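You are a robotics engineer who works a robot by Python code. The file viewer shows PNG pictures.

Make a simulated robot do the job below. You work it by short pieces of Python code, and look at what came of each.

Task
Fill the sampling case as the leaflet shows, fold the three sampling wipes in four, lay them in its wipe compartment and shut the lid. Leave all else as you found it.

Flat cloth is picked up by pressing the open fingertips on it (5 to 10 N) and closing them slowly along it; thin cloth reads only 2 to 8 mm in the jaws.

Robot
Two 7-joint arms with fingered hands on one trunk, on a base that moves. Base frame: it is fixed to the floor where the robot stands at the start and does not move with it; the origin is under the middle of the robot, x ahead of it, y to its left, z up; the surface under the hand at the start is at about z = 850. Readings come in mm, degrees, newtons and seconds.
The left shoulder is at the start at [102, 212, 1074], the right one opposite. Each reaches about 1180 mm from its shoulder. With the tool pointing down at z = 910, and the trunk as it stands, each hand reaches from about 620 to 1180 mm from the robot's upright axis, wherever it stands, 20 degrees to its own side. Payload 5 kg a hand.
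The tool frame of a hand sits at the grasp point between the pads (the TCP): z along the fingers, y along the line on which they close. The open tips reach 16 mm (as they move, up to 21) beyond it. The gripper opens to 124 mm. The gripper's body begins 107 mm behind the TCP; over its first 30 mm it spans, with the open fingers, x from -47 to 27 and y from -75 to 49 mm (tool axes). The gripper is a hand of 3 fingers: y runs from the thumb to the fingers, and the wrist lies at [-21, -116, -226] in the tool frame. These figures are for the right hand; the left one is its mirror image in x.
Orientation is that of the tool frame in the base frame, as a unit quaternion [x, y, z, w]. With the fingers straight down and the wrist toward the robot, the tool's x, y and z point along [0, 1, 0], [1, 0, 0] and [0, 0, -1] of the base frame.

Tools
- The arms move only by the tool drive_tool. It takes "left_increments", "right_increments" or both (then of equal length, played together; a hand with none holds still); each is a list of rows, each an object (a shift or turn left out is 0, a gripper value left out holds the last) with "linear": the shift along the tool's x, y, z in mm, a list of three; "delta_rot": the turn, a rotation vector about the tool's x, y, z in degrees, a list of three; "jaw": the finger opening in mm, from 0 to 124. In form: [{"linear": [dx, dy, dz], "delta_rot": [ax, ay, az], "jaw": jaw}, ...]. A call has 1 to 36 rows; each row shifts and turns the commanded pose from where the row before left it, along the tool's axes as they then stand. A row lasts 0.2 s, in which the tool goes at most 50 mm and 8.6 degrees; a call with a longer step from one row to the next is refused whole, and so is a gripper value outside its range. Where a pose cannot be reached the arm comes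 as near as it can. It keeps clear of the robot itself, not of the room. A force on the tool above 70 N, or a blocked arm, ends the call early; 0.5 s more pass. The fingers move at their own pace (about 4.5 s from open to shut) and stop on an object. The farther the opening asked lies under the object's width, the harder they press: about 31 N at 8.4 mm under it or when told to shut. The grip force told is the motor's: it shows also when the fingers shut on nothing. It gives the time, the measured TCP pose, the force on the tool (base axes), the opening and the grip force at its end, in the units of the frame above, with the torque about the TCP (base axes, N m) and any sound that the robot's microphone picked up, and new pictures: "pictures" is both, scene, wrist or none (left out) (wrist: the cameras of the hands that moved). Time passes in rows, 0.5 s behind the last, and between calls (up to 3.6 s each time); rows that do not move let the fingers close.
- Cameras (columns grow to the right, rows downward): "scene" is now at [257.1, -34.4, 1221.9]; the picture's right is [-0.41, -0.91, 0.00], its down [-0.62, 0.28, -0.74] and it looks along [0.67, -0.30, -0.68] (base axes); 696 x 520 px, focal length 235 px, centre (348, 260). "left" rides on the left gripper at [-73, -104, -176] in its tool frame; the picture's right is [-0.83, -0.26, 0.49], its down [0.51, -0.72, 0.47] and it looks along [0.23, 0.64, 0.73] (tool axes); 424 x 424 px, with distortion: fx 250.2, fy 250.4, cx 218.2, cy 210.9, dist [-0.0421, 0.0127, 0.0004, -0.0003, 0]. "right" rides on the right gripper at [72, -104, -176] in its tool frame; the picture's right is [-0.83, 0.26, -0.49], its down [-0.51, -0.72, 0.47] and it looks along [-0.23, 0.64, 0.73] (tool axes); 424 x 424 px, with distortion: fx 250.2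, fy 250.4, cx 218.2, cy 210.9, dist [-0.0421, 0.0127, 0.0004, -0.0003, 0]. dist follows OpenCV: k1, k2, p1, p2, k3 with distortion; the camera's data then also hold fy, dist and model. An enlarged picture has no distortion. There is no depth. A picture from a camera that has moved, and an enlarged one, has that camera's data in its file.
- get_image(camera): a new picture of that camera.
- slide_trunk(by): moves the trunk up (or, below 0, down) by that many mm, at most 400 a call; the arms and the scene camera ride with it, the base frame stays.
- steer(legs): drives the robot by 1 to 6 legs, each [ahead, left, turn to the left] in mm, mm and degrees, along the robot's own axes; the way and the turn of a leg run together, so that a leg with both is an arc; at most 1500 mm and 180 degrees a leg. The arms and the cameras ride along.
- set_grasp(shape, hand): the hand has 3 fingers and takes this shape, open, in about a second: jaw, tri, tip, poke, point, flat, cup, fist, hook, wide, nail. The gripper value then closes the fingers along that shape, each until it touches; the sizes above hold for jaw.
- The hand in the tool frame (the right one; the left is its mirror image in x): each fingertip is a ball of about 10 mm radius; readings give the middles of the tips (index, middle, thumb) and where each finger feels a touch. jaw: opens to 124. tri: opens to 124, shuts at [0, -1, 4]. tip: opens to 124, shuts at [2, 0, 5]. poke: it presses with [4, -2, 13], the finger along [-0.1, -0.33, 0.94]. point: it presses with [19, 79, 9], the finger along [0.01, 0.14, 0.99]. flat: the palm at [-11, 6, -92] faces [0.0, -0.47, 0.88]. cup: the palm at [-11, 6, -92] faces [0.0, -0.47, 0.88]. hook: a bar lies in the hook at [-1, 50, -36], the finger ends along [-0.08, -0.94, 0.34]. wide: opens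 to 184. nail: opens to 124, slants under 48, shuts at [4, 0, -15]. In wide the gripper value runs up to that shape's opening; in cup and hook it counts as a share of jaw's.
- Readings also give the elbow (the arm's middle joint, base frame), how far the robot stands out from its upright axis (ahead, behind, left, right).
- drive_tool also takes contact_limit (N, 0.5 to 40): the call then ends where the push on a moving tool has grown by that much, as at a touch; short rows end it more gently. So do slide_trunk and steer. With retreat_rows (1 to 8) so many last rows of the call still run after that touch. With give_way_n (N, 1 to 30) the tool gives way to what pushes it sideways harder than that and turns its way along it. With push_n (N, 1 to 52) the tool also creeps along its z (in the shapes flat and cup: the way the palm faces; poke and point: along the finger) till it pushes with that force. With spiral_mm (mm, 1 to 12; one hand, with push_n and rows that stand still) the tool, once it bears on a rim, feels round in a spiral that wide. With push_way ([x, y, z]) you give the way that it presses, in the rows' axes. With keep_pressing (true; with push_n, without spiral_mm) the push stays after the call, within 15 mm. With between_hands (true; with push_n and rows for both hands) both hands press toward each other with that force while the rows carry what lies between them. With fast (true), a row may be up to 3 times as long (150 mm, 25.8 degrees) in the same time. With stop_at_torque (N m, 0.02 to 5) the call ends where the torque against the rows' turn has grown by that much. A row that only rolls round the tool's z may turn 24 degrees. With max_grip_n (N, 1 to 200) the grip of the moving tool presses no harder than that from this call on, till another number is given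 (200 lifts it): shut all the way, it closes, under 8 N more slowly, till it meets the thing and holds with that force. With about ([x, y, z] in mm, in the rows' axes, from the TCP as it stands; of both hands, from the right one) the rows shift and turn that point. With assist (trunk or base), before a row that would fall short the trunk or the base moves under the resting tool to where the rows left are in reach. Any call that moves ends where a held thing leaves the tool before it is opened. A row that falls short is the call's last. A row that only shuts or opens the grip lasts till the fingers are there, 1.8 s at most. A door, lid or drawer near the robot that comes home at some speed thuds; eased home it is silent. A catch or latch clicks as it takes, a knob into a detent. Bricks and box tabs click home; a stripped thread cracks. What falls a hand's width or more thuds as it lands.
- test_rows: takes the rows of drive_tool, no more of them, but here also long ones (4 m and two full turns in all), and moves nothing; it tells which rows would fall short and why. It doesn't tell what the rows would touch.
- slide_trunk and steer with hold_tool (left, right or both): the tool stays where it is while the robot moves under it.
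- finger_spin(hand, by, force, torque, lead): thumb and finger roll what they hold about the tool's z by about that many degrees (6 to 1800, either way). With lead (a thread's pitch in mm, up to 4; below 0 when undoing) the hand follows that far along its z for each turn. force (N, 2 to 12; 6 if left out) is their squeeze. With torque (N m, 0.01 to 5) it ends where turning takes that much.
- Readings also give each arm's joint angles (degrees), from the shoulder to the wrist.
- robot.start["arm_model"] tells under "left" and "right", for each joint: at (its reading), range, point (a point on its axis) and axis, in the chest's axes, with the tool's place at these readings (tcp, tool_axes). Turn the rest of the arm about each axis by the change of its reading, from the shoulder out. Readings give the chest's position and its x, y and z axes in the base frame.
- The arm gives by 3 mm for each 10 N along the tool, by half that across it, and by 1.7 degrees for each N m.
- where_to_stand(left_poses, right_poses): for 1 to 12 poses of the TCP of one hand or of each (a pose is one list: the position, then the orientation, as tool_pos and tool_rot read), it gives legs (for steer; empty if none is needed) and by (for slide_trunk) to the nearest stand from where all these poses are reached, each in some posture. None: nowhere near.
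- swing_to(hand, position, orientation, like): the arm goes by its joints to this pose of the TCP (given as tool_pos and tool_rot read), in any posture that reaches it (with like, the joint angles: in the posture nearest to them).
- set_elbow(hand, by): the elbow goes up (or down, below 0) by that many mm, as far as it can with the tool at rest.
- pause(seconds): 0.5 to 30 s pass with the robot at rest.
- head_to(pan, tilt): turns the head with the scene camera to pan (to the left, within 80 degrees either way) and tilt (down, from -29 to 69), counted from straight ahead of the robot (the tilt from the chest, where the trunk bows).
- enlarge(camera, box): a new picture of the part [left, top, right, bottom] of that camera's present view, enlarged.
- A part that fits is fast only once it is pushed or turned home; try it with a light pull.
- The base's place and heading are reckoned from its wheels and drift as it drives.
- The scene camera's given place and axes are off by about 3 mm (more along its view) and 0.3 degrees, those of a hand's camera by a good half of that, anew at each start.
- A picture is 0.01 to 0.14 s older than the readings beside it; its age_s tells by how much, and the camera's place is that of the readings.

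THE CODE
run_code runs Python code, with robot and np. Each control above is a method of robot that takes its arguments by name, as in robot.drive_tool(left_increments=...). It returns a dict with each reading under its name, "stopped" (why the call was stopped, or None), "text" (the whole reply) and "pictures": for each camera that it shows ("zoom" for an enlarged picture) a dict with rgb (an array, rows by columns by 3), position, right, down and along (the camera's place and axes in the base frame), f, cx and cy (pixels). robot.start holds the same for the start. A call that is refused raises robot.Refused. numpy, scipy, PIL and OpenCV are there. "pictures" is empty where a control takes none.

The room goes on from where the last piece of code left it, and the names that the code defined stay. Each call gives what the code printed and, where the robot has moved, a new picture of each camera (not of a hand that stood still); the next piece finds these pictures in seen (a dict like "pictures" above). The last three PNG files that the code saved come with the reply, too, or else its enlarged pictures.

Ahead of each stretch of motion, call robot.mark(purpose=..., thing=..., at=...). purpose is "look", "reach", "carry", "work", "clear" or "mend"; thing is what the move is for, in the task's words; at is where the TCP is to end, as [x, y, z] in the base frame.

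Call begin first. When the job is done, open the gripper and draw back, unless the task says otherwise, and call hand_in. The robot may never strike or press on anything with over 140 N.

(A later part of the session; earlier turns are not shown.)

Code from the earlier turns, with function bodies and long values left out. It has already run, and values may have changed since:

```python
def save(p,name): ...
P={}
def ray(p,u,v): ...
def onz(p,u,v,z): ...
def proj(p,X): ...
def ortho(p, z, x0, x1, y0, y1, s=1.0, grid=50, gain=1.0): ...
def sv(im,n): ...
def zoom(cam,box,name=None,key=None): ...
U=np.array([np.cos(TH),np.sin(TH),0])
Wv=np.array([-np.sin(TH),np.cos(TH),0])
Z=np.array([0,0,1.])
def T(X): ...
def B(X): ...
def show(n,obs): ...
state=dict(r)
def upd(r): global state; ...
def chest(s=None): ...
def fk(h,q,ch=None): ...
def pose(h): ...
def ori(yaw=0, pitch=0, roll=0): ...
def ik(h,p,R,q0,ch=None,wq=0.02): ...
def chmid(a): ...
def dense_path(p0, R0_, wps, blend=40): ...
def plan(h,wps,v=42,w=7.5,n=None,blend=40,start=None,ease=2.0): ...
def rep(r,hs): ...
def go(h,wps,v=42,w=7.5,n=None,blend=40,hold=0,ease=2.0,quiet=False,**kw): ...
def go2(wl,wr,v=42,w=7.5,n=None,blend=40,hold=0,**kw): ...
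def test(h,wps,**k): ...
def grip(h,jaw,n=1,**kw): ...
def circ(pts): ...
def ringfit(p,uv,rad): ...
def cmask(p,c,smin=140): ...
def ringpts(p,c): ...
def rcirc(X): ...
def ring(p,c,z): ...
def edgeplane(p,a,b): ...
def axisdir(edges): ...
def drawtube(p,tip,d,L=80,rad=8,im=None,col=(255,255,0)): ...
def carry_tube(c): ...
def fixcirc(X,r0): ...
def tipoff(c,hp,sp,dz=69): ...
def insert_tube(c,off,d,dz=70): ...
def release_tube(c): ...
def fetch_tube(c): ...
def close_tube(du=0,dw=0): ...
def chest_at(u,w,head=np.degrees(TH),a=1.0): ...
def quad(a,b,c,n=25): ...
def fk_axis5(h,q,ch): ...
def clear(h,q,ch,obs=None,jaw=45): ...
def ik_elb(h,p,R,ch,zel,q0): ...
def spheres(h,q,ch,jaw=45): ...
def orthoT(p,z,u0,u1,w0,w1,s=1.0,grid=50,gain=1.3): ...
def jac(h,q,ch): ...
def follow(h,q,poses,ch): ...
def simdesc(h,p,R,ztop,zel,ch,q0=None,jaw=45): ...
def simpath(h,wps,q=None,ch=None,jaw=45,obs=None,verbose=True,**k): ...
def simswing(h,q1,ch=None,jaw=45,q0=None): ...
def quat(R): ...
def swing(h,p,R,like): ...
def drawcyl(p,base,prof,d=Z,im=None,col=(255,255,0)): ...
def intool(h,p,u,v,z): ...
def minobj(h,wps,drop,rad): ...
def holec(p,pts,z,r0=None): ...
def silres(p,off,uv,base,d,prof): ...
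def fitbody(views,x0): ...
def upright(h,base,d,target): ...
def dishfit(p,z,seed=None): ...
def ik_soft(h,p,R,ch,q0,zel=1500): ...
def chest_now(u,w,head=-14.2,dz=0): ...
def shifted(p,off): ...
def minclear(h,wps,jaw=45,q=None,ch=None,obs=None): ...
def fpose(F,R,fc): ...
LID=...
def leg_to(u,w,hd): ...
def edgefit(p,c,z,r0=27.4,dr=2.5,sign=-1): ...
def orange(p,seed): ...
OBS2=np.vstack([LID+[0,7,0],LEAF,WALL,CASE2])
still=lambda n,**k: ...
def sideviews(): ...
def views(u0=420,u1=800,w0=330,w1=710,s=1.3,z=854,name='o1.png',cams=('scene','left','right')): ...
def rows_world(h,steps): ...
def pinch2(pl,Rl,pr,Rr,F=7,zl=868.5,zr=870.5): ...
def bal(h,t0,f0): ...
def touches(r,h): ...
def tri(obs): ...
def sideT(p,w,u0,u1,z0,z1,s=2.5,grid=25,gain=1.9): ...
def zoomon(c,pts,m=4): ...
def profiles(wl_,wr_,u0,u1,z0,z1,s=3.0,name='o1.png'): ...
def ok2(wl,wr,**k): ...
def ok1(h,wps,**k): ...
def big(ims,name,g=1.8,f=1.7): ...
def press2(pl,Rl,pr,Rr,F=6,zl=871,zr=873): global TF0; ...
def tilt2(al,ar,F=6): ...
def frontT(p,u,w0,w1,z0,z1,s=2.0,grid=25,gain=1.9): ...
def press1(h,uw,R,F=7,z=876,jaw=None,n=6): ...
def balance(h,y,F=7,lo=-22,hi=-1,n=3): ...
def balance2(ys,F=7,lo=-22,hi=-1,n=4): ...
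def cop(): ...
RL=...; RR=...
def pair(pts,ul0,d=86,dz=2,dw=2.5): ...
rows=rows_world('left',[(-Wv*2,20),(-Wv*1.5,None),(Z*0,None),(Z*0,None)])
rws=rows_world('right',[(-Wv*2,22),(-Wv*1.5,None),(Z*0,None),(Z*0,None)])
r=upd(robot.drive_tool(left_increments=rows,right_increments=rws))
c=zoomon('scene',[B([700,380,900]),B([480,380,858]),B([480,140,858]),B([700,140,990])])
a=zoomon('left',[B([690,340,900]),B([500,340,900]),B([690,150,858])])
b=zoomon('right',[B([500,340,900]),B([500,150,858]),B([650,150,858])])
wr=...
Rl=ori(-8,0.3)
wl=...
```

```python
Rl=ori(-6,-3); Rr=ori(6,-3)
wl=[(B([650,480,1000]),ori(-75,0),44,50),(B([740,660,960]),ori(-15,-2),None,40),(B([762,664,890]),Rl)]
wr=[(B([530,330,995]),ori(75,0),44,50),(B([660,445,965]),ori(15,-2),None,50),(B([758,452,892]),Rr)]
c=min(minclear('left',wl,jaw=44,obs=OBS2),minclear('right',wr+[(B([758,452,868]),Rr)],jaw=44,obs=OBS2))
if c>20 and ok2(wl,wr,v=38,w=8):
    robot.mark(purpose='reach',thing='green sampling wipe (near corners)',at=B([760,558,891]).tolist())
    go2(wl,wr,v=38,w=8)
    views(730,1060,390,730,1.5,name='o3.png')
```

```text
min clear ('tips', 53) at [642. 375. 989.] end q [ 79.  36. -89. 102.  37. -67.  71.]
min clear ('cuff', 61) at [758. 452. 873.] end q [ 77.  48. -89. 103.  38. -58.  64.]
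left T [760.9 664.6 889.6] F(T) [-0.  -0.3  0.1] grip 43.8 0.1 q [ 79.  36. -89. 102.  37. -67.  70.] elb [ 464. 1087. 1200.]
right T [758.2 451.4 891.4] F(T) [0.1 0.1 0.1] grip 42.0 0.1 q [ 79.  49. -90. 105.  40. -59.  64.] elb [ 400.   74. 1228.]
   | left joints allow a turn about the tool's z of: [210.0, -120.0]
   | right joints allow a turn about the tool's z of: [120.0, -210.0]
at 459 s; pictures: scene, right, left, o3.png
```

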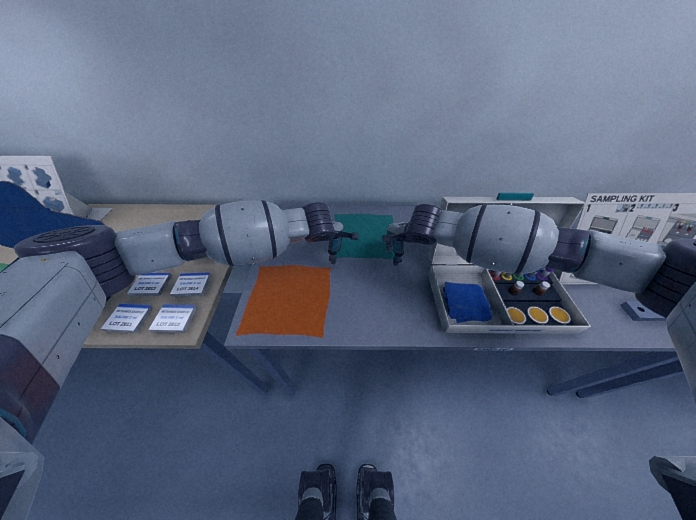

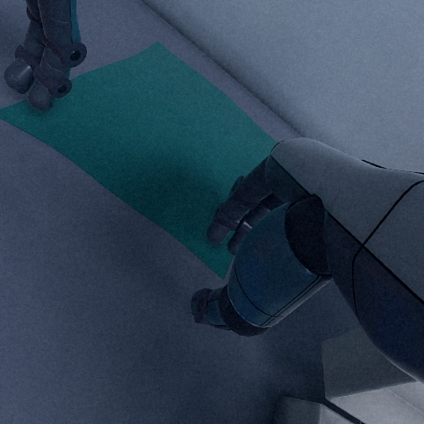

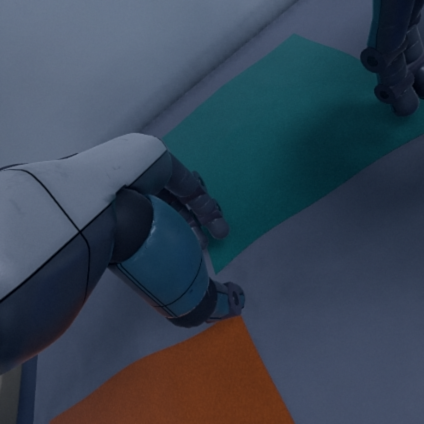

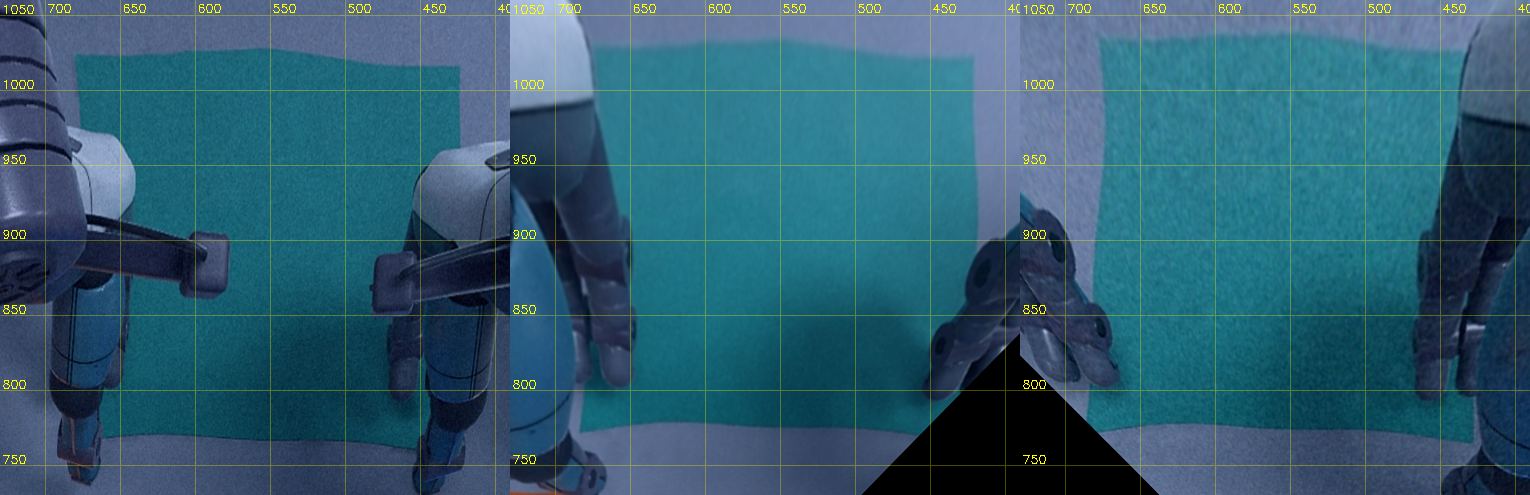

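```python
robot.mark(purpose='work',thing='green sampling wipe (draw it nearer)',at=B([555,526,868]).tolist())
go2([(B([761,663,870]),Rl)],[(B([757,452,872]),Rr)],v=10)
r=upd(robot.drive_tool(left_increments=still(4),right_increments=still(4),push_n=4)); rep(r,['left','right'])
st=[(-5,-5),(-10,-9),(-15,-9),(-20,-6),(-22,-3),(-24,0),(-24,0),(-24,0),(-22,0),(-18,0),(-13,0),(-8,0)]
steps=[(U*a+Wv*b,None) for a,b in st]
r=upd(robot.drive_tool(left_increments=rows_world('left',steps),right_increments=rows_world('right',steps),push_n=4)); rep(r,['left','right'])
views(520,880,350,710,1.5,name='o3.png')
```

```text
left T [761.8 662.6 869.8] F(T) [-0.  -0.3  0.2] grip 43.8 0.0 q [ 77.  36. -89. 101.  35. -66.  71.] elb [ 462. 1081. 1188.]
right T [757.3 452.3 871.8] F(T) [ 0.4 -0.1 -0.2] grip 42.0 0.0 q [ 78.  48. -90. 104.  39. -58.  64.] elb [ 400.   78. 1217.]
   | left joints allow a turn about the tool's z of: [210.0, -120.0]
   | right joints allow a turn about the tool's z of: [130.0, -210.0]
left T [761.5 662.6 866.3] F(T) [0.5 0.1 3.6] grip 44.0 0.0 q [ 77.  35. -90. 100.  34. -66.  71.] elb [ 461. 1081. 1185.]
right T [756.9 452.6 868.9] F(T) [ 0.4 -0.4  5.5] grip 42.9 0.1 q [ 77.  48. -90. 104.  38. -58.  64.] elb [ 399.   78. 1215.]
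   | left_mean force: [0.36, -0.21, 1.58]
   | left_touch: [[-13.9, 32.0, 16.2], -, -]
   | right_mean force: [0.45, -0.16, 2.36]
   | left joints allow a turn about the tool's z of: [210.0, -120.0]
   | right joints allow a turn about the tool's z of: [130.0, -210.0]
left T [556.9 630.5 866.5] F(T) [ 1.5 -0.   3.9] grip 45.8 0.0 q [ 67.  38. -90. 126.  20. -85.  85.] elb [ 414. 1102. 1129.]
right T [551.4 419.9 868.8] F(T) [ 1.2 -0.1  4.7] grip 42.9 0.0 q [ 65.  64. -89. 131.  22. -65.  76.] elb [ 278.   -4. 1216.]
   | left_touch: [[-14.0, 33.7, 15.4], -, -]
   | left joints allow a turn about the tool's z of: [260.0, -40.0]
   | right joints allow a turn about the tool's z of: [100.0, -240.0]
at 464 s; pictures: scene, right, left, o3.png
```

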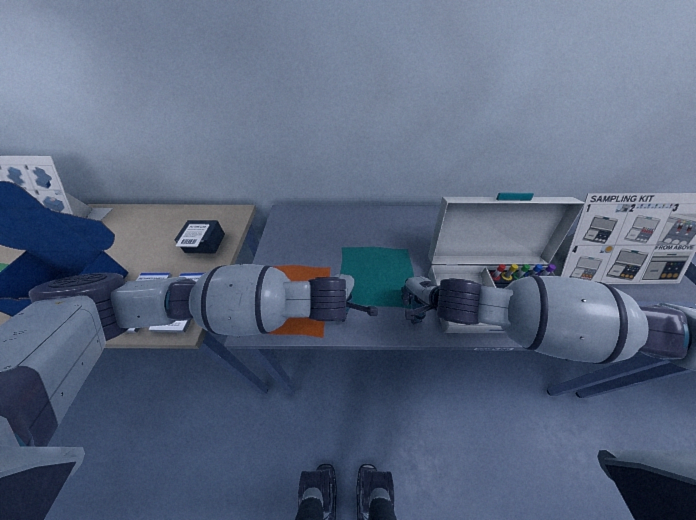

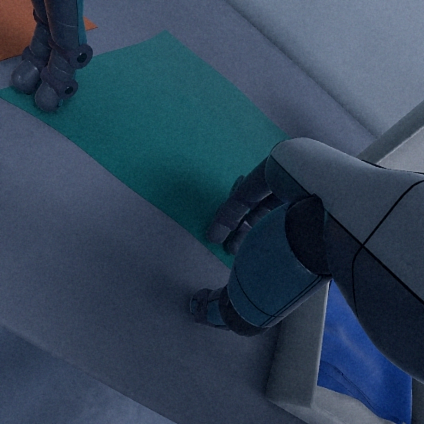

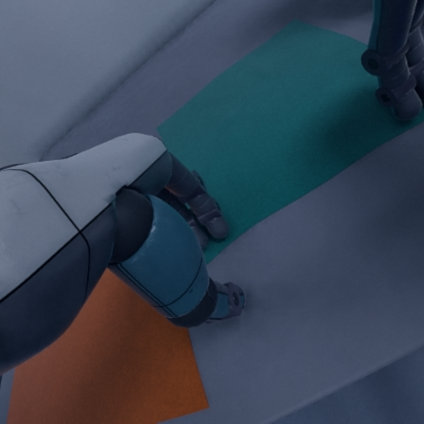

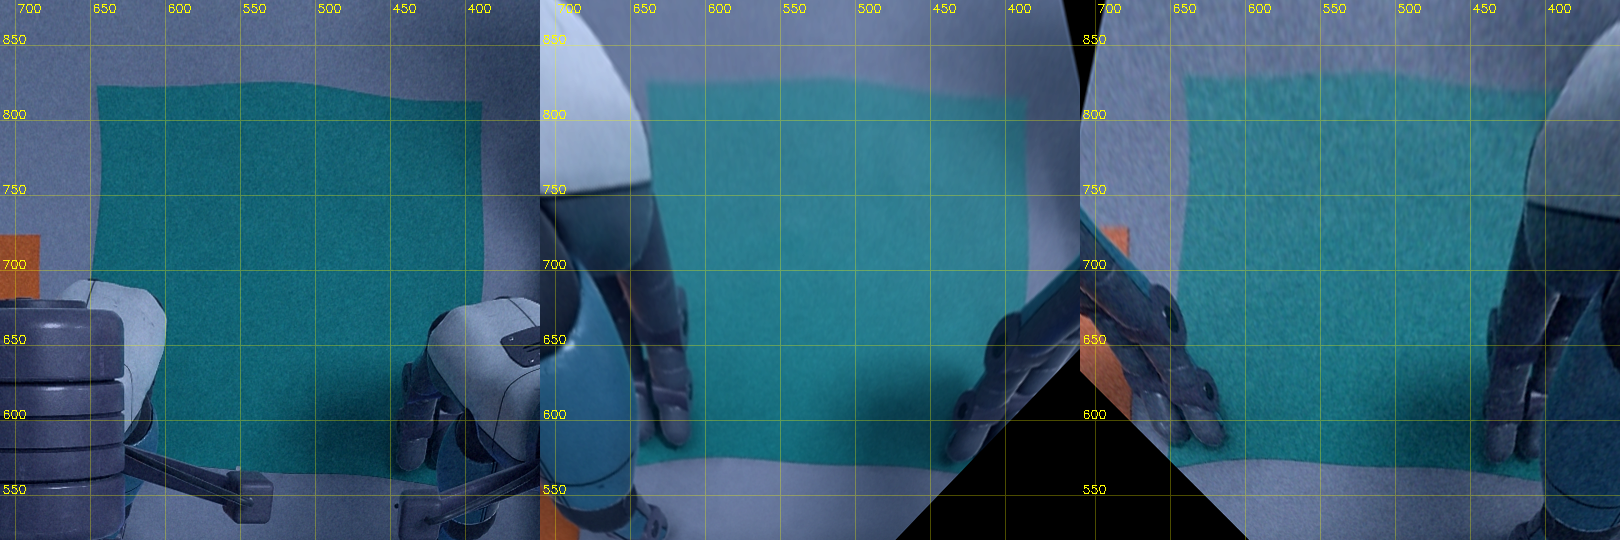

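```python
Rl=ori(-7,0.15); Rr=ori(4,0.5)
pl=(699.5,627); pr=(695,407)
wl=[(B([558,630,892]),None,None,14),(B([*pl,892]),Rl,None,14),(B([*pl,871]),Rl)]; wr=[(B([553,419,894]),None,44,14),(B([*pr,894]),Rr,None,14),(B([*pr,873]),Rr)]
c=minclear('right',wr,jaw=44,obs=OBS2)
def pressF(F=7,n=5):
    global TF0
    TF0={h:(np.array(state[h+'_torque']),np.array(state[h+'_wrist_force'])) for h in ('left','right')}
    r=upd(robot.drive_tool(left_increments=still(n),right_increments=still(n),push_n=F))
    for h in ('left','right'): print(h,T(pose(h)[0]),bal(h,*TF0[h]),r.get(h+'_touch'),state[h+'_grip_width'])
if c>10 and ok2(wl,wr,v=30):
    robot.mark(purpose='reach',thing='green sampling wipe (middles of the side edges)',at=B([697,517,868]).tolist())
    go2(wl,wr,v=26,hold=1)
    pressF(7,6)
    ys=balance2(cop(),lo=-24,hi=0); print(ys)
    views(520,880,350,710,1.5,name='o3.png')
```

```text
min clear ('knuck', 31) at [695. 407. 873.] end q [ 71.  57. -86. 114.  29. -59.  69.]
left T [698.6 626.9 868.5] F(T) [ 0.  -0.2  0.2] grip 45.3 0.1 q [ 72.  35. -87. 109.  26. -73.  75.] elb [ 446. 1078. 1153.]
right T [695.7 406.9 871.4] F(T) [0.  0.  0.1] grip 43.3 0.2 q [ 71.  57. -86. 114.  30. -59.  68.] elb [ 334.   29. 1211.]
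   | left joints allow a turn about the tool's z of: [230.0, -100.0]
   | right joints allow a turn about the tool's z of: [110.0, -220.0]
left [698.6 627.  865.7] (array([-10.3,  -9.8]), array([ 0.5, -0.1, -7.9])) [[-12.7, 32.7, 17.5], None, [-5.5, -38.2, 17.3]] 40.3
right [695.2 407.8 867.6] (array([ 8.3, 24.7]), array([-0.3,  1. , -6.8])) [[12.6, 32.9, 16.9], None, None] 43.3
tilt {'left': 0.0, 'right': -0.7} {'left': (array([  0.1, -34.2]), array([-0.6,  0.5, -5.8])), 'right': (array([  1.2, -37.2]), array([ 1.3,  0.1, -5.1]))}
tilt {'left': 0.4640000000000001, 'right': 0.524} {'left': (array([-7.8, 16.3]), array([ 0.3, -0.1, -7.2])), 'right': (array([  4.4, -28.1]), array([ 1.4, -0.5, -8.4]))}
tilt {'left': -0.546, 'right': 0.342} {'left': (array([ -6.1, -14.6]), array([ 0.2,  0.1, -7.1])), 'right': (array([-5.7,  3.2]), array([-0.2,  0.3, -7.4]))}
tilt {'left': 0.0, 'right': -0.284} {'left': (array([ -7.6, -16.2]), array([ 0.5, -0.3, -7.7])), 'right': (array([-1.7, -1.9]), array([-0.8,  0.3, -5.6]))}
{'left': np.float64(-16.2), 'right': np.float64(-1.9)}
at 473 s; pictures: scene, right, left, o3.png
```

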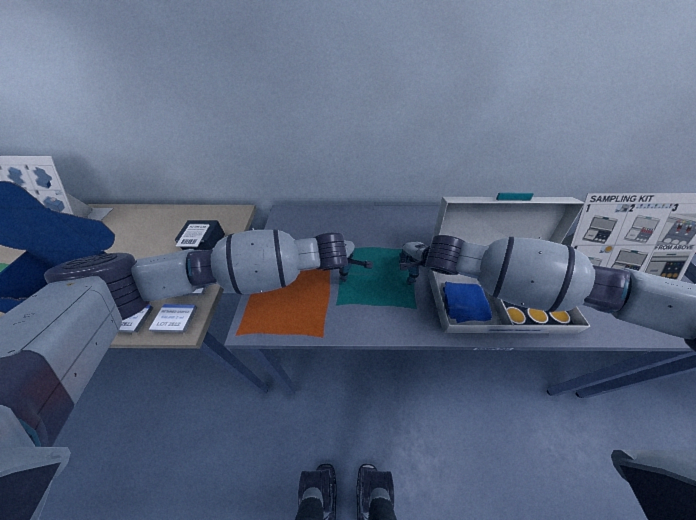

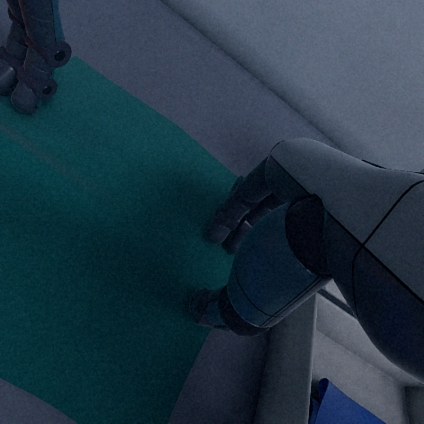

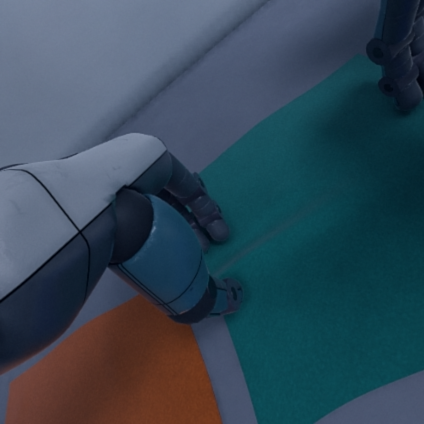

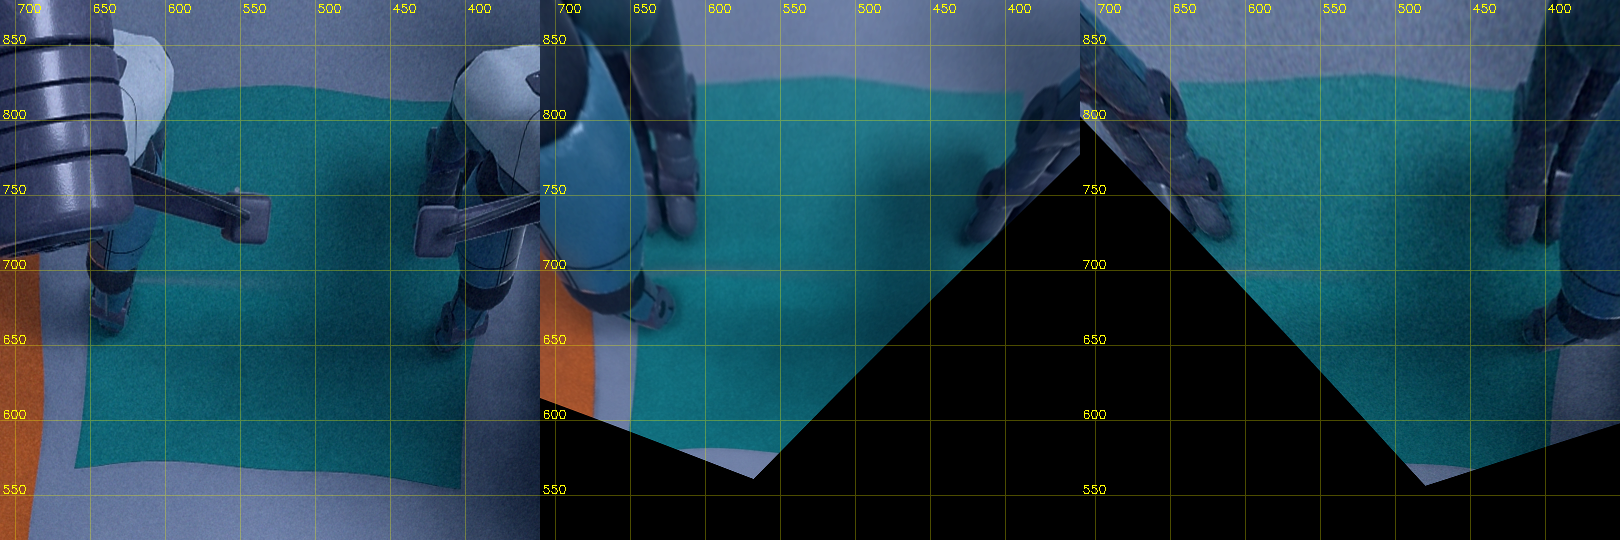

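```python
robot.mark(purpose='work',thing='green sampling wipe (first fold)',at=B([700,517,1010]).tolist())
def close2(F=6):
    rows=[{'jaw':0.0}]+still(2)
    r=upd(robot.drive_tool(left_increments=rows,right_increments=rows,push_n=F,max_grip_n=25))
    for h in ('left','right'): print(h,T(pose(h)[0]),state[h+'_grip_width'],state[h+'_grip_force'],state[h+'_fingertips'],r['stopped'])
held=lambda: state['left_grip_force']>15 and state['right_grip_force']>15
close2()
go2([(B([699,627,905]),None)],[(B([696,408,907]),None)],v=16,ease=1) if False else go2([(B([699,627,905]),None)],[(B([696,408,907]),None)],v=16)
if held():
    go2([(B([702,628,1008]),Rl)],[(B([700,409,1010]),Rr)],v=28,hold=2)
c=zoomon('scene',[B([700,670,1030]),B([640,360,854]),B([640,670,854]),B([700,360,1030])]); sv(np.clip(c['rgb']*1.7,0,255).astype(np.uint8),'o2.png'); P['hang']=c
a=zoomon('left',[B([700,650,1000]),B([700,380,854]),B([700,650,854]),B([700,400,1000])]); b=zoomon('right',[B([700,650,1000]),B([700,380,854]),B([700,650,854]),B([700,400,1000])]); big([a,b],'o1.png'); P['hl']=a; P['hr']=b
```

```text
left [699.  627.1 865. ] 4.6 25.3 [[-8.9, 13.4, 4.8], [16.5, 6.2, 2.3], [-2.8, -5.1, 1.4]] None
right [695.2 407.5 867.5] 0.0 25.4 [[11.2, 3.9, 5.1], [-15.7, -3.3, 1.2], [0.8, -7.2, 2.6]] None
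left T [698.7 626.1 900.6] F(T) [-0.  -0.2 -0.1] grip 4.2 25.0 q [ 73.  35. -85. 112.  28. -76.  74.] elb [ 448. 1081. 1161.]
right T [695.8 407.8 904.1] F(T) [ 0.3  0.3 -0.3] grip 0.0 3.4 q [ 72.  58. -84. 116.  33. -61.  67.] elb [ 331.   23. 1220.]
   | left joints allow a turn about the tool's z of: [230.0, -100.0]
   | right joints allow a turn about the tool's z of: [110.0, -220.0]
at 478 s; pictures: scene, right, left, o2.png, o1.png
```

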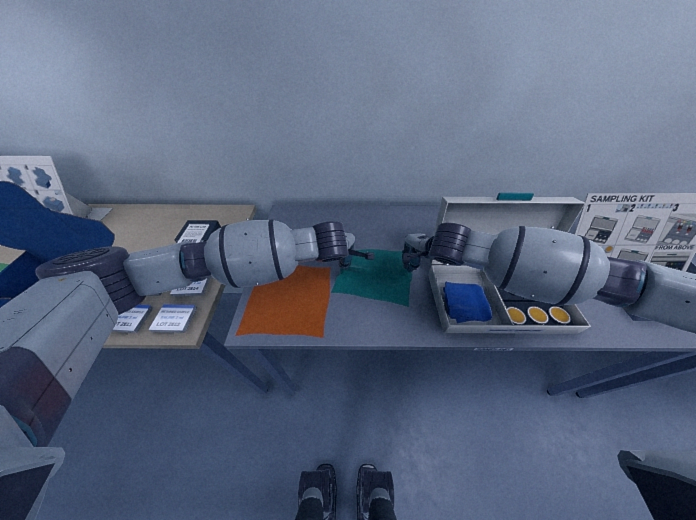

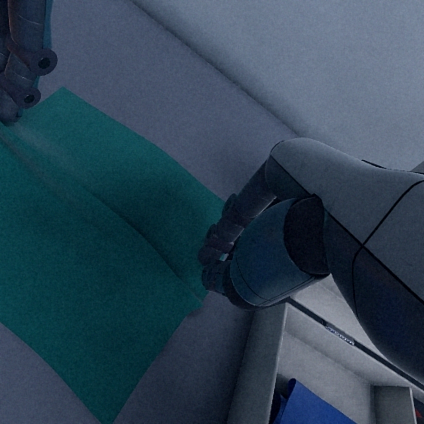

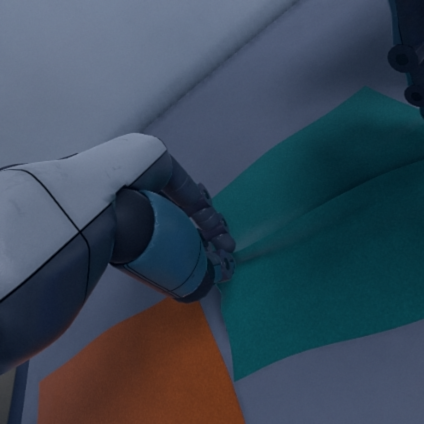

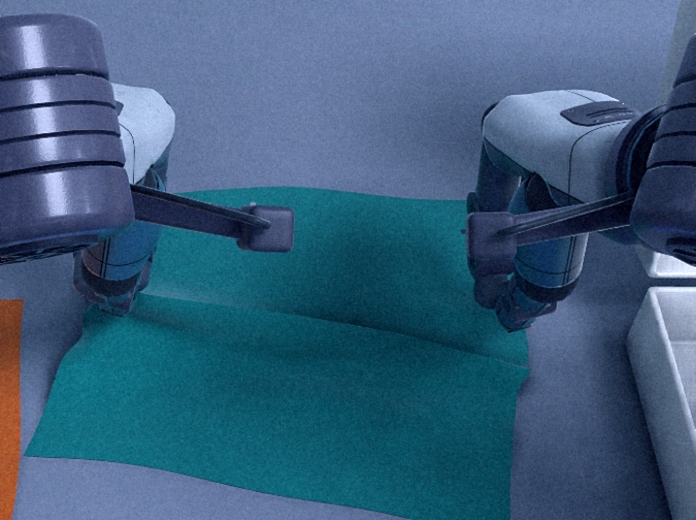

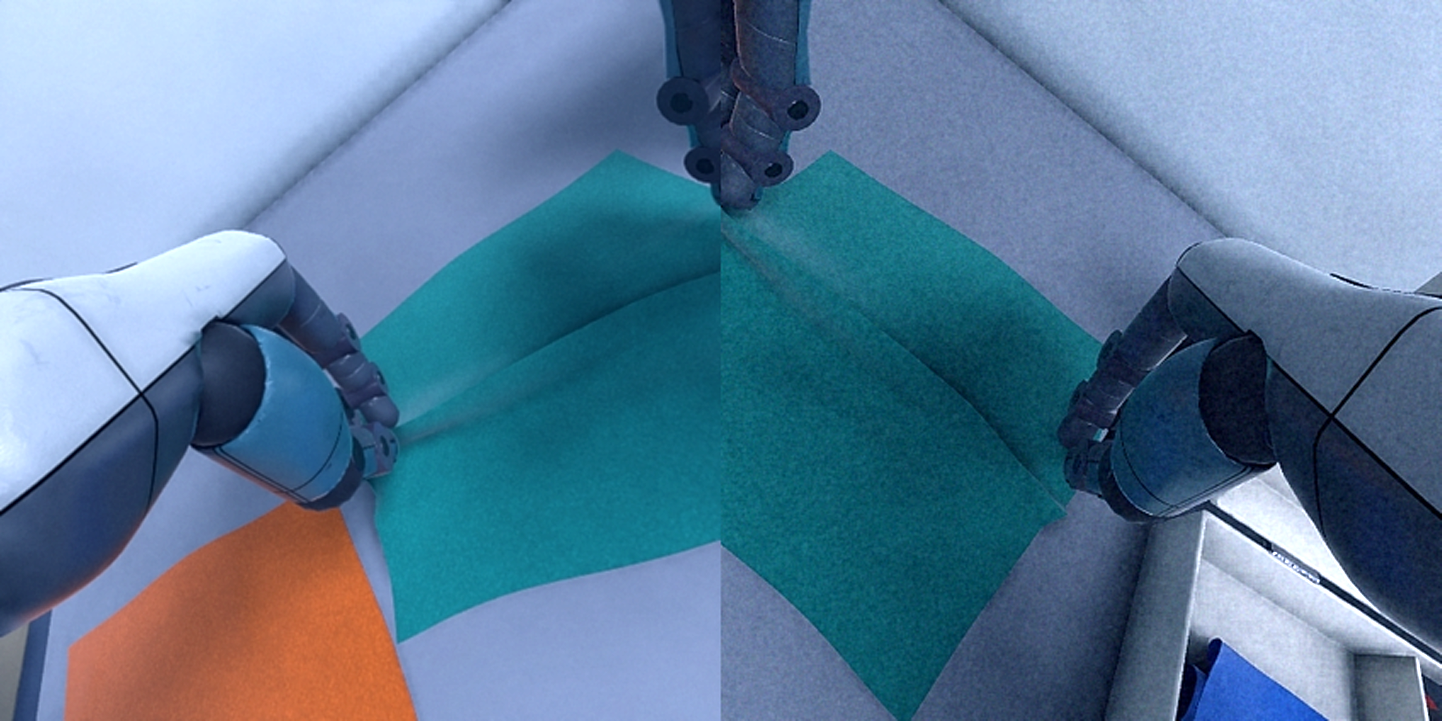

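```python
views(520,880,350,710,1.5,name='o3.png')
```

```text
at 482 s; pictures: o3.png
```

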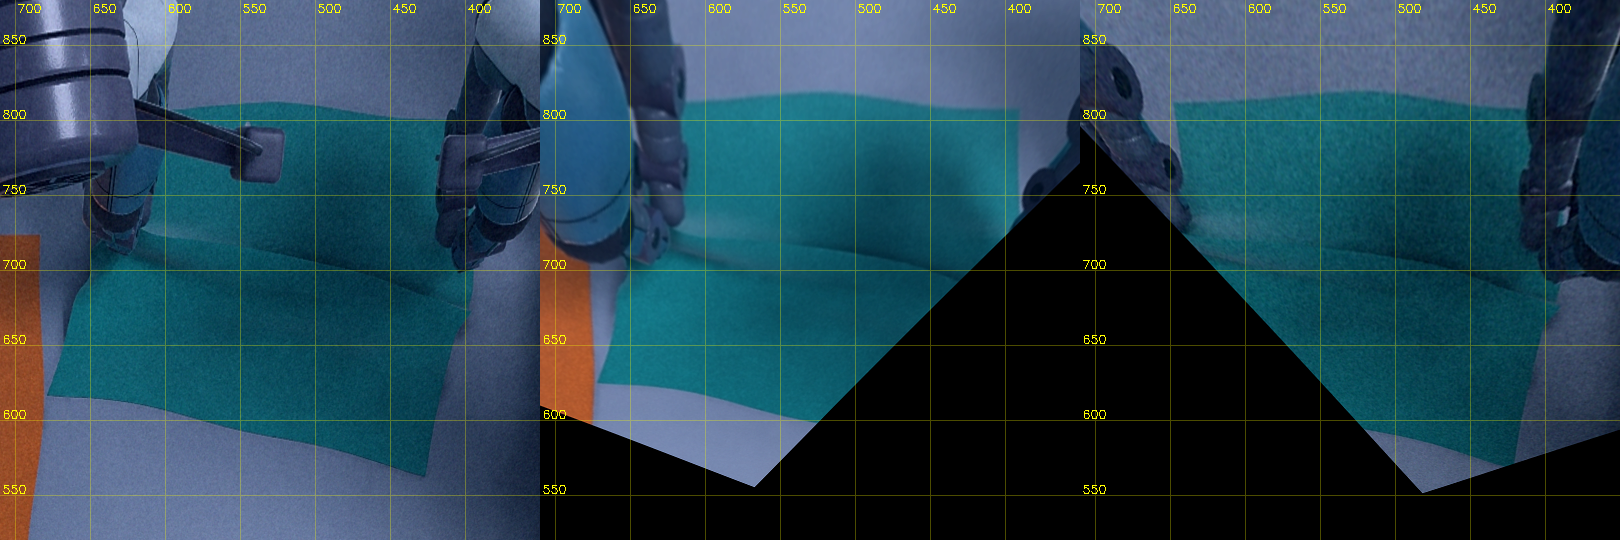

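```python
robot.mark(purpose='mend',thing='green sampling wipe (missed right pinch, left pinch off the middle)',at=B([703,522,868]).tolist())
Rl=ori(-7,3); Rr=ori(1,0.7)
go2([(B([699,627,868]),Rl)],[(B([692,416,886]),Rr,52)],v=10,hold=1)
go2([(B([717,625,867.5]),Rl,36)],[(B([691,418,874]),Rr)],v=4,n=7,hold=1)
views(520,880,350,710,1.5,name='o3.png')
print(state['left_fingertips'],state['right_fingertips'])
```

```text
left T [699.  627.9 867.9] F(T) [-0.4  0.2  0.3] grip 4.0 25.3 q [ 70.  36. -86. 111.  21. -72.  77.] elb [ 436. 1082. 1144.]
right T [692.2 415.7 885.9] F(T) [0.2 0.  0. ] grip 49.9 0.1 q [ 69.  56. -84. 116.  28. -64.  72.] elb [ 335.   33. 1205.]
   | left joints allow a turn about the tool's z of: [60.0, -100.0]
   | right joints allow a turn about the tool's z of: [110.0, -230.0]
left T [717.3 625.1 868. ] F(T) [-0.3 -0.1  0.1] grip 35.6 0.1 q [ 71.  35. -87. 108.  22. -71.  76.] elb [ 444. 1076. 1148.]
right T [691.6 418.4 874.1] F(T) [ 0.1 -0.2  0. ] grip 49.9 0.1 q [ 70.  56. -85. 115.  28. -63.  73.] elb [ 338.   34. 1203.]
   | left joints allow a turn about the tool's z of: [60.0, -110.0]
   | right joints allow a turn about the tool's z of: [110.0, -230.0]
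[[-7.4, 26.9, 4.4], [15.9, 28.1, 4.9], [-0.1, -28.8, 3.3]] [[8.2, 35.8, 5.6], [-14.8, 35.8, 5.4], [0.5, -35.7, 4.4]]
at 487 s; pictures: scene, right, left, o3.png
```

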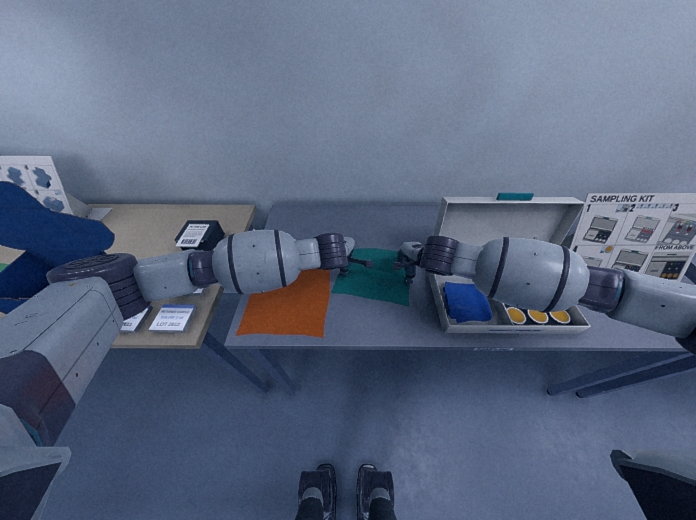

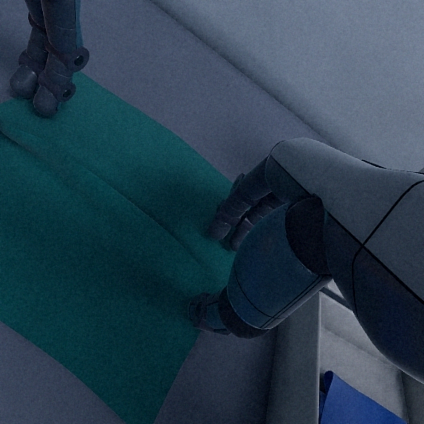

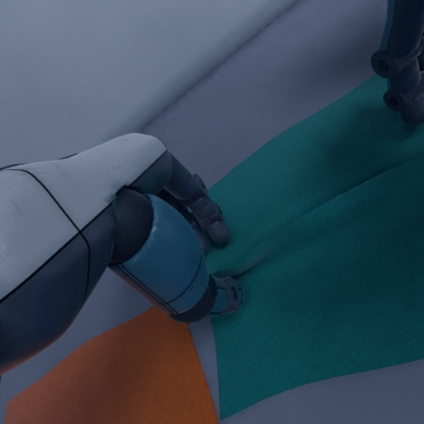

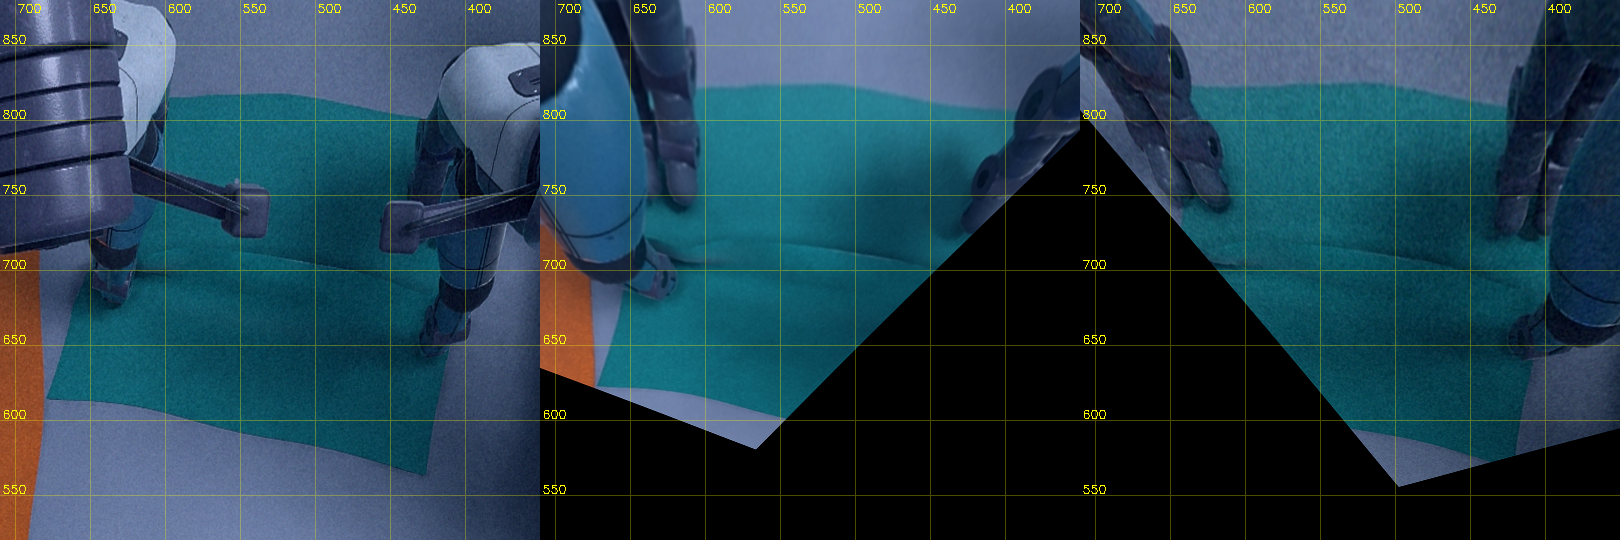

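```python
Rl=ori(-7,0.1)
go2([(B([721,625,869]),Rl)],[(B([691,418,871.5]),Rr)],v=4,n=2,hold=1)
pressF(8,6)
```

```text
left T [720.8 624.9 869.5] F(T) [-0.1 -0.   0.5] grip 35.6 0.0 q [ 72.  34. -86. 106.  27. -72.  74.] elb [ 452. 1069. 1153.]
right T [690.6 417.3 871.7] F(T) [0.1 0.3 0. ] grip 49.9 0.0 q [ 69.  56. -85. 115.  27. -62.  73.] elb [ 337.   34. 1202.]
   | left joints allow a turn about the tool's z of: [220.0, -110.0]
   | right joints allow a turn about the tool's z of: [110.0, -230.0]
left [720.5 624.3 865.2] (array([ -0.8, -29.6]), array([-0.3, -0.5, -6.1])) [None, None, [-4.9, -33.2, 15.6]] 36.3
right [690.2 418.1 867.3] (array([ 12.8, -48.1]), array([-1.4,  1. , -9.8])) [None, None, [4.1, -41.6, 15.9]] 51.9
at 489 s; pictures: scene, right, left
```

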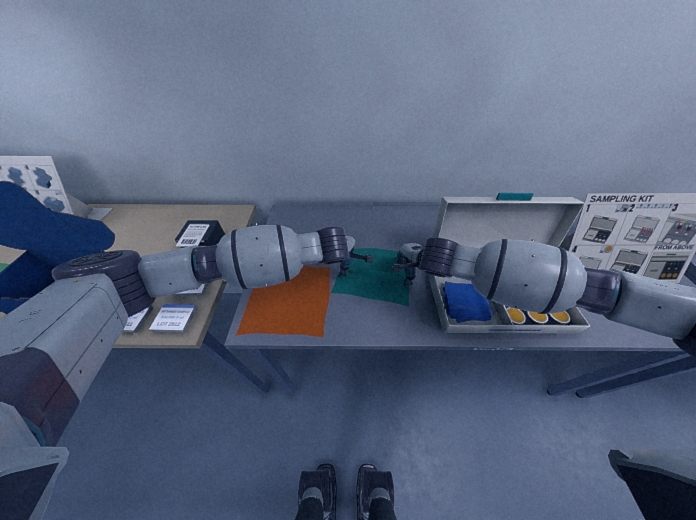

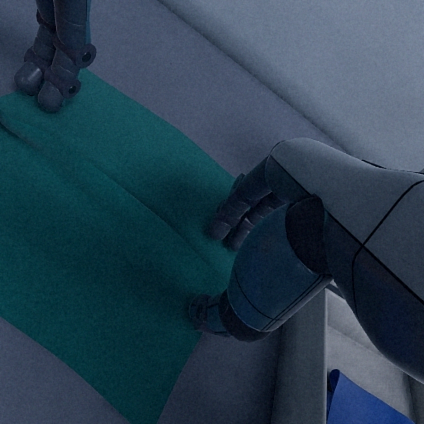

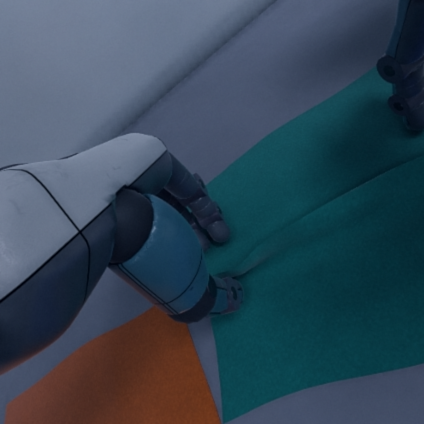

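```python
o=tilt2(0.5,0.9,F=8)
```

```text
left [720.9 624.  865.2] pitch -0.06 (array([-2.3, 17.7]), array([ 0.5,  0.5, -7.6])) [None, None, [-5.4, -32.7, 15.8]] [[-8.9, 26.8, 5.2], [15.9, 28.1, 4.9], [-0.1, -28.8, 3.3]] 35.6
right [690.2 418.7 867.5] pitch -0.18 (array([ 11.8, -30.7]), array([-0.1,  0.4, -7.2])) [[13.9, 38.0, 15.7], None, None] [[9.0, 36.3, 5.1], [-14.8, 35.8, 5.4], [0.7, -38.3, 4.6]] 52.1
at 491 s; pictures: scene
```

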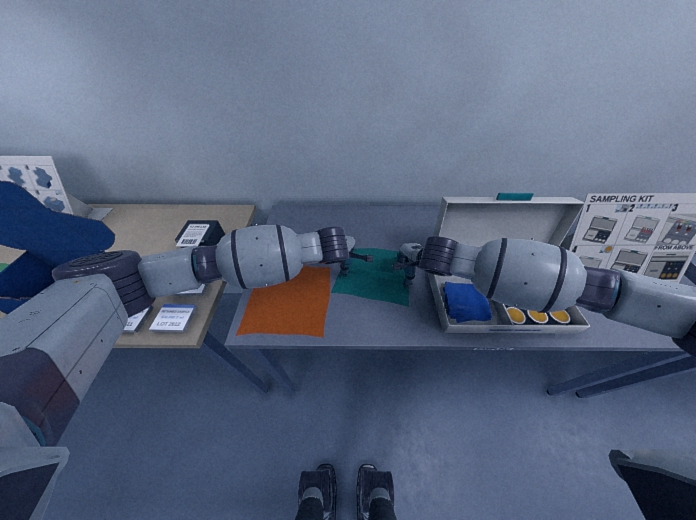

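```python
robot.mark(purpose='work',thing='green sampling wipe (first fold)',at=B([705,521,1000]).tolist())
close2(8)
go2([(B([719,625,903]),None)],[(B([692,418,905]),None)],v=16)
Rl=ori(-6,0); Rr=ori(6,0)
if held():
    go2([(B([706,626,998]),Rl)],[(B([702,417,1000]),Rr)],v=28,hold=2)
c=zoomon('scene',[B([700,670,1030]),B([640,360,854]),B([640,670,854]),B([700,360,1030])]); sv(np.clip(c['rgb']*1.7,0,255).astype(np.uint8),'o2.png'); P['hang']=c
a=zoomon('left',[B([700,650,1000]),B([700,380,854]),B([700,650,854]),B([700,400,1000])]); b=zoomon('right',[B([700,650,1000]),B([700,380,854]),B([700,650,854]),B([700,400,1000])]); big([a,b],'o1.png'); P['hl']=a; P['hr']=b
```

```text
left [720.  624.2 865.4] 0.0 25.1 [[-9.8, 5.3, 5.5], [15.1, 1.9, 3.6], [1.1, -11.9, 4.7]] None
right [690.6 419.  866.9] 0.0 24.7 [[8.1, 1.8, 5.8], [-15.2, 0.9, 3.7], [-2.8, -6.4, 3.5]] None
left T [720.2 625.8 897.9] F(T) [-0.1 -0.2  0. ] grip 0.0 24.6 q [ 73.  34. -84. 108.  29. -75.  72.] elb [ 454. 1072. 1161.]
right T [692.3 417.1 899.9] F(T) [ 0.  -0.1 -0.1] grip 0.0 3.2 q [ 71.  57. -83. 117.  31. -65.  71.] elb [ 336.   31. 1211.]
   | left joints allow a turn about the tool's z of: [230.0, -110.0]
   | right joints allow a turn about the tool's z of: [110.0, -230.0]
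at 496 s; pictures: scene, right, left, o2.png, o1.png
```

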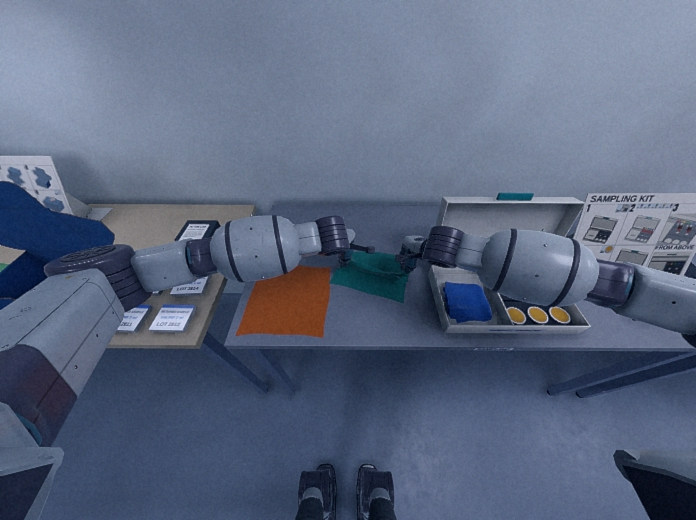

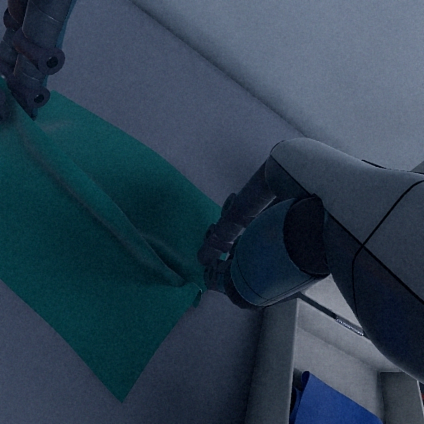

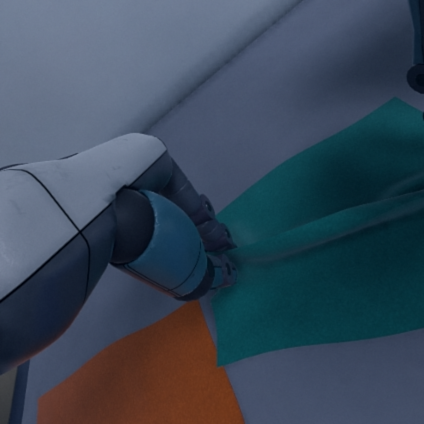

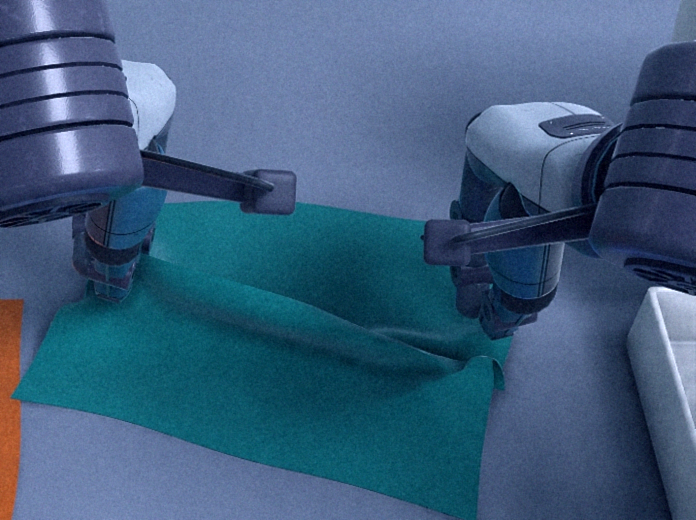

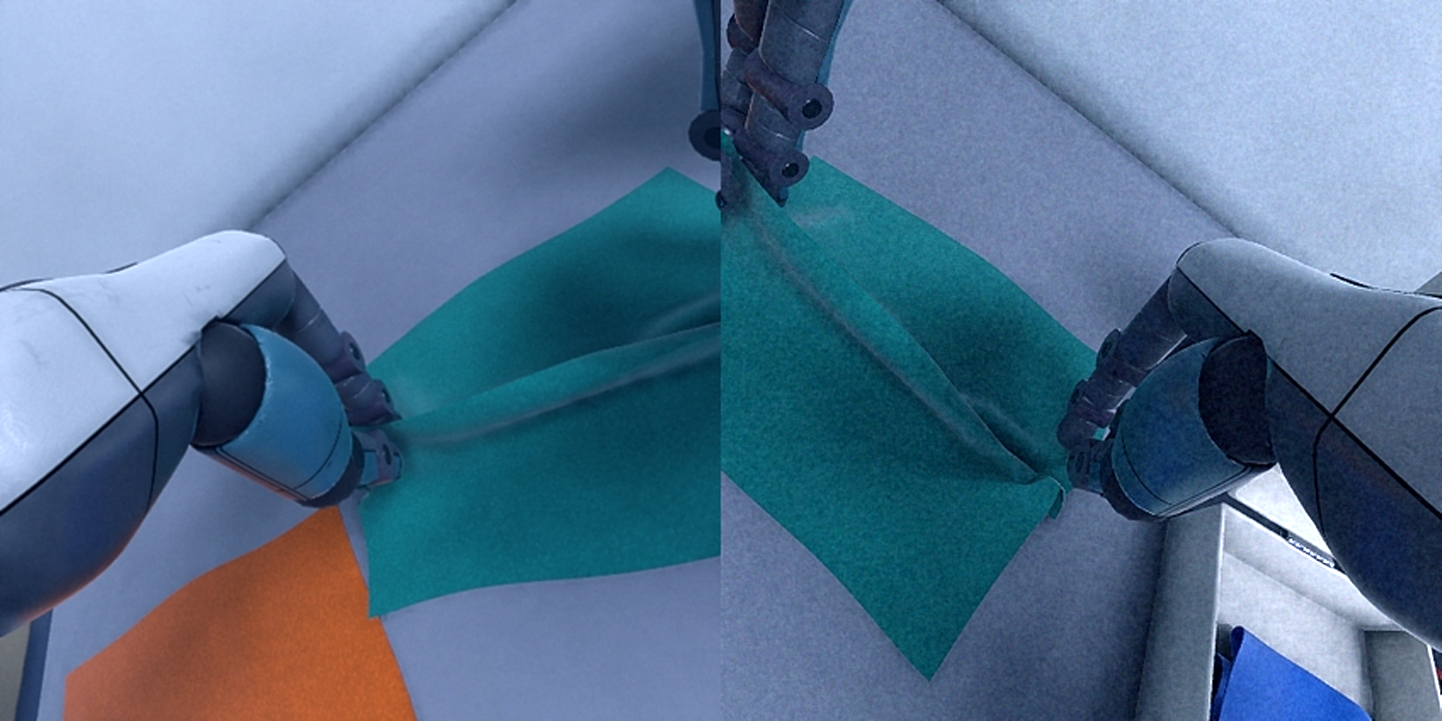

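```python
views(540,860,350,710,1.5,name='o3.png')
b=zoomon('right',[B([730,450,854]),B([640,450,854]),B([640,385,854]),B([730,385,854])]); c=zoomon('scene',[B([730,470,854]),B([640,380,854])]); P['rb']=b; P['rc']=c
big([b],'o1.png',g=2.3,f=2); sv(np.clip(c['rgb']*2.0,0,255).astype(np.uint8),'o2.png')
```

```text
at 496 s; pictures: o3.png, o1.png, o2.png
```

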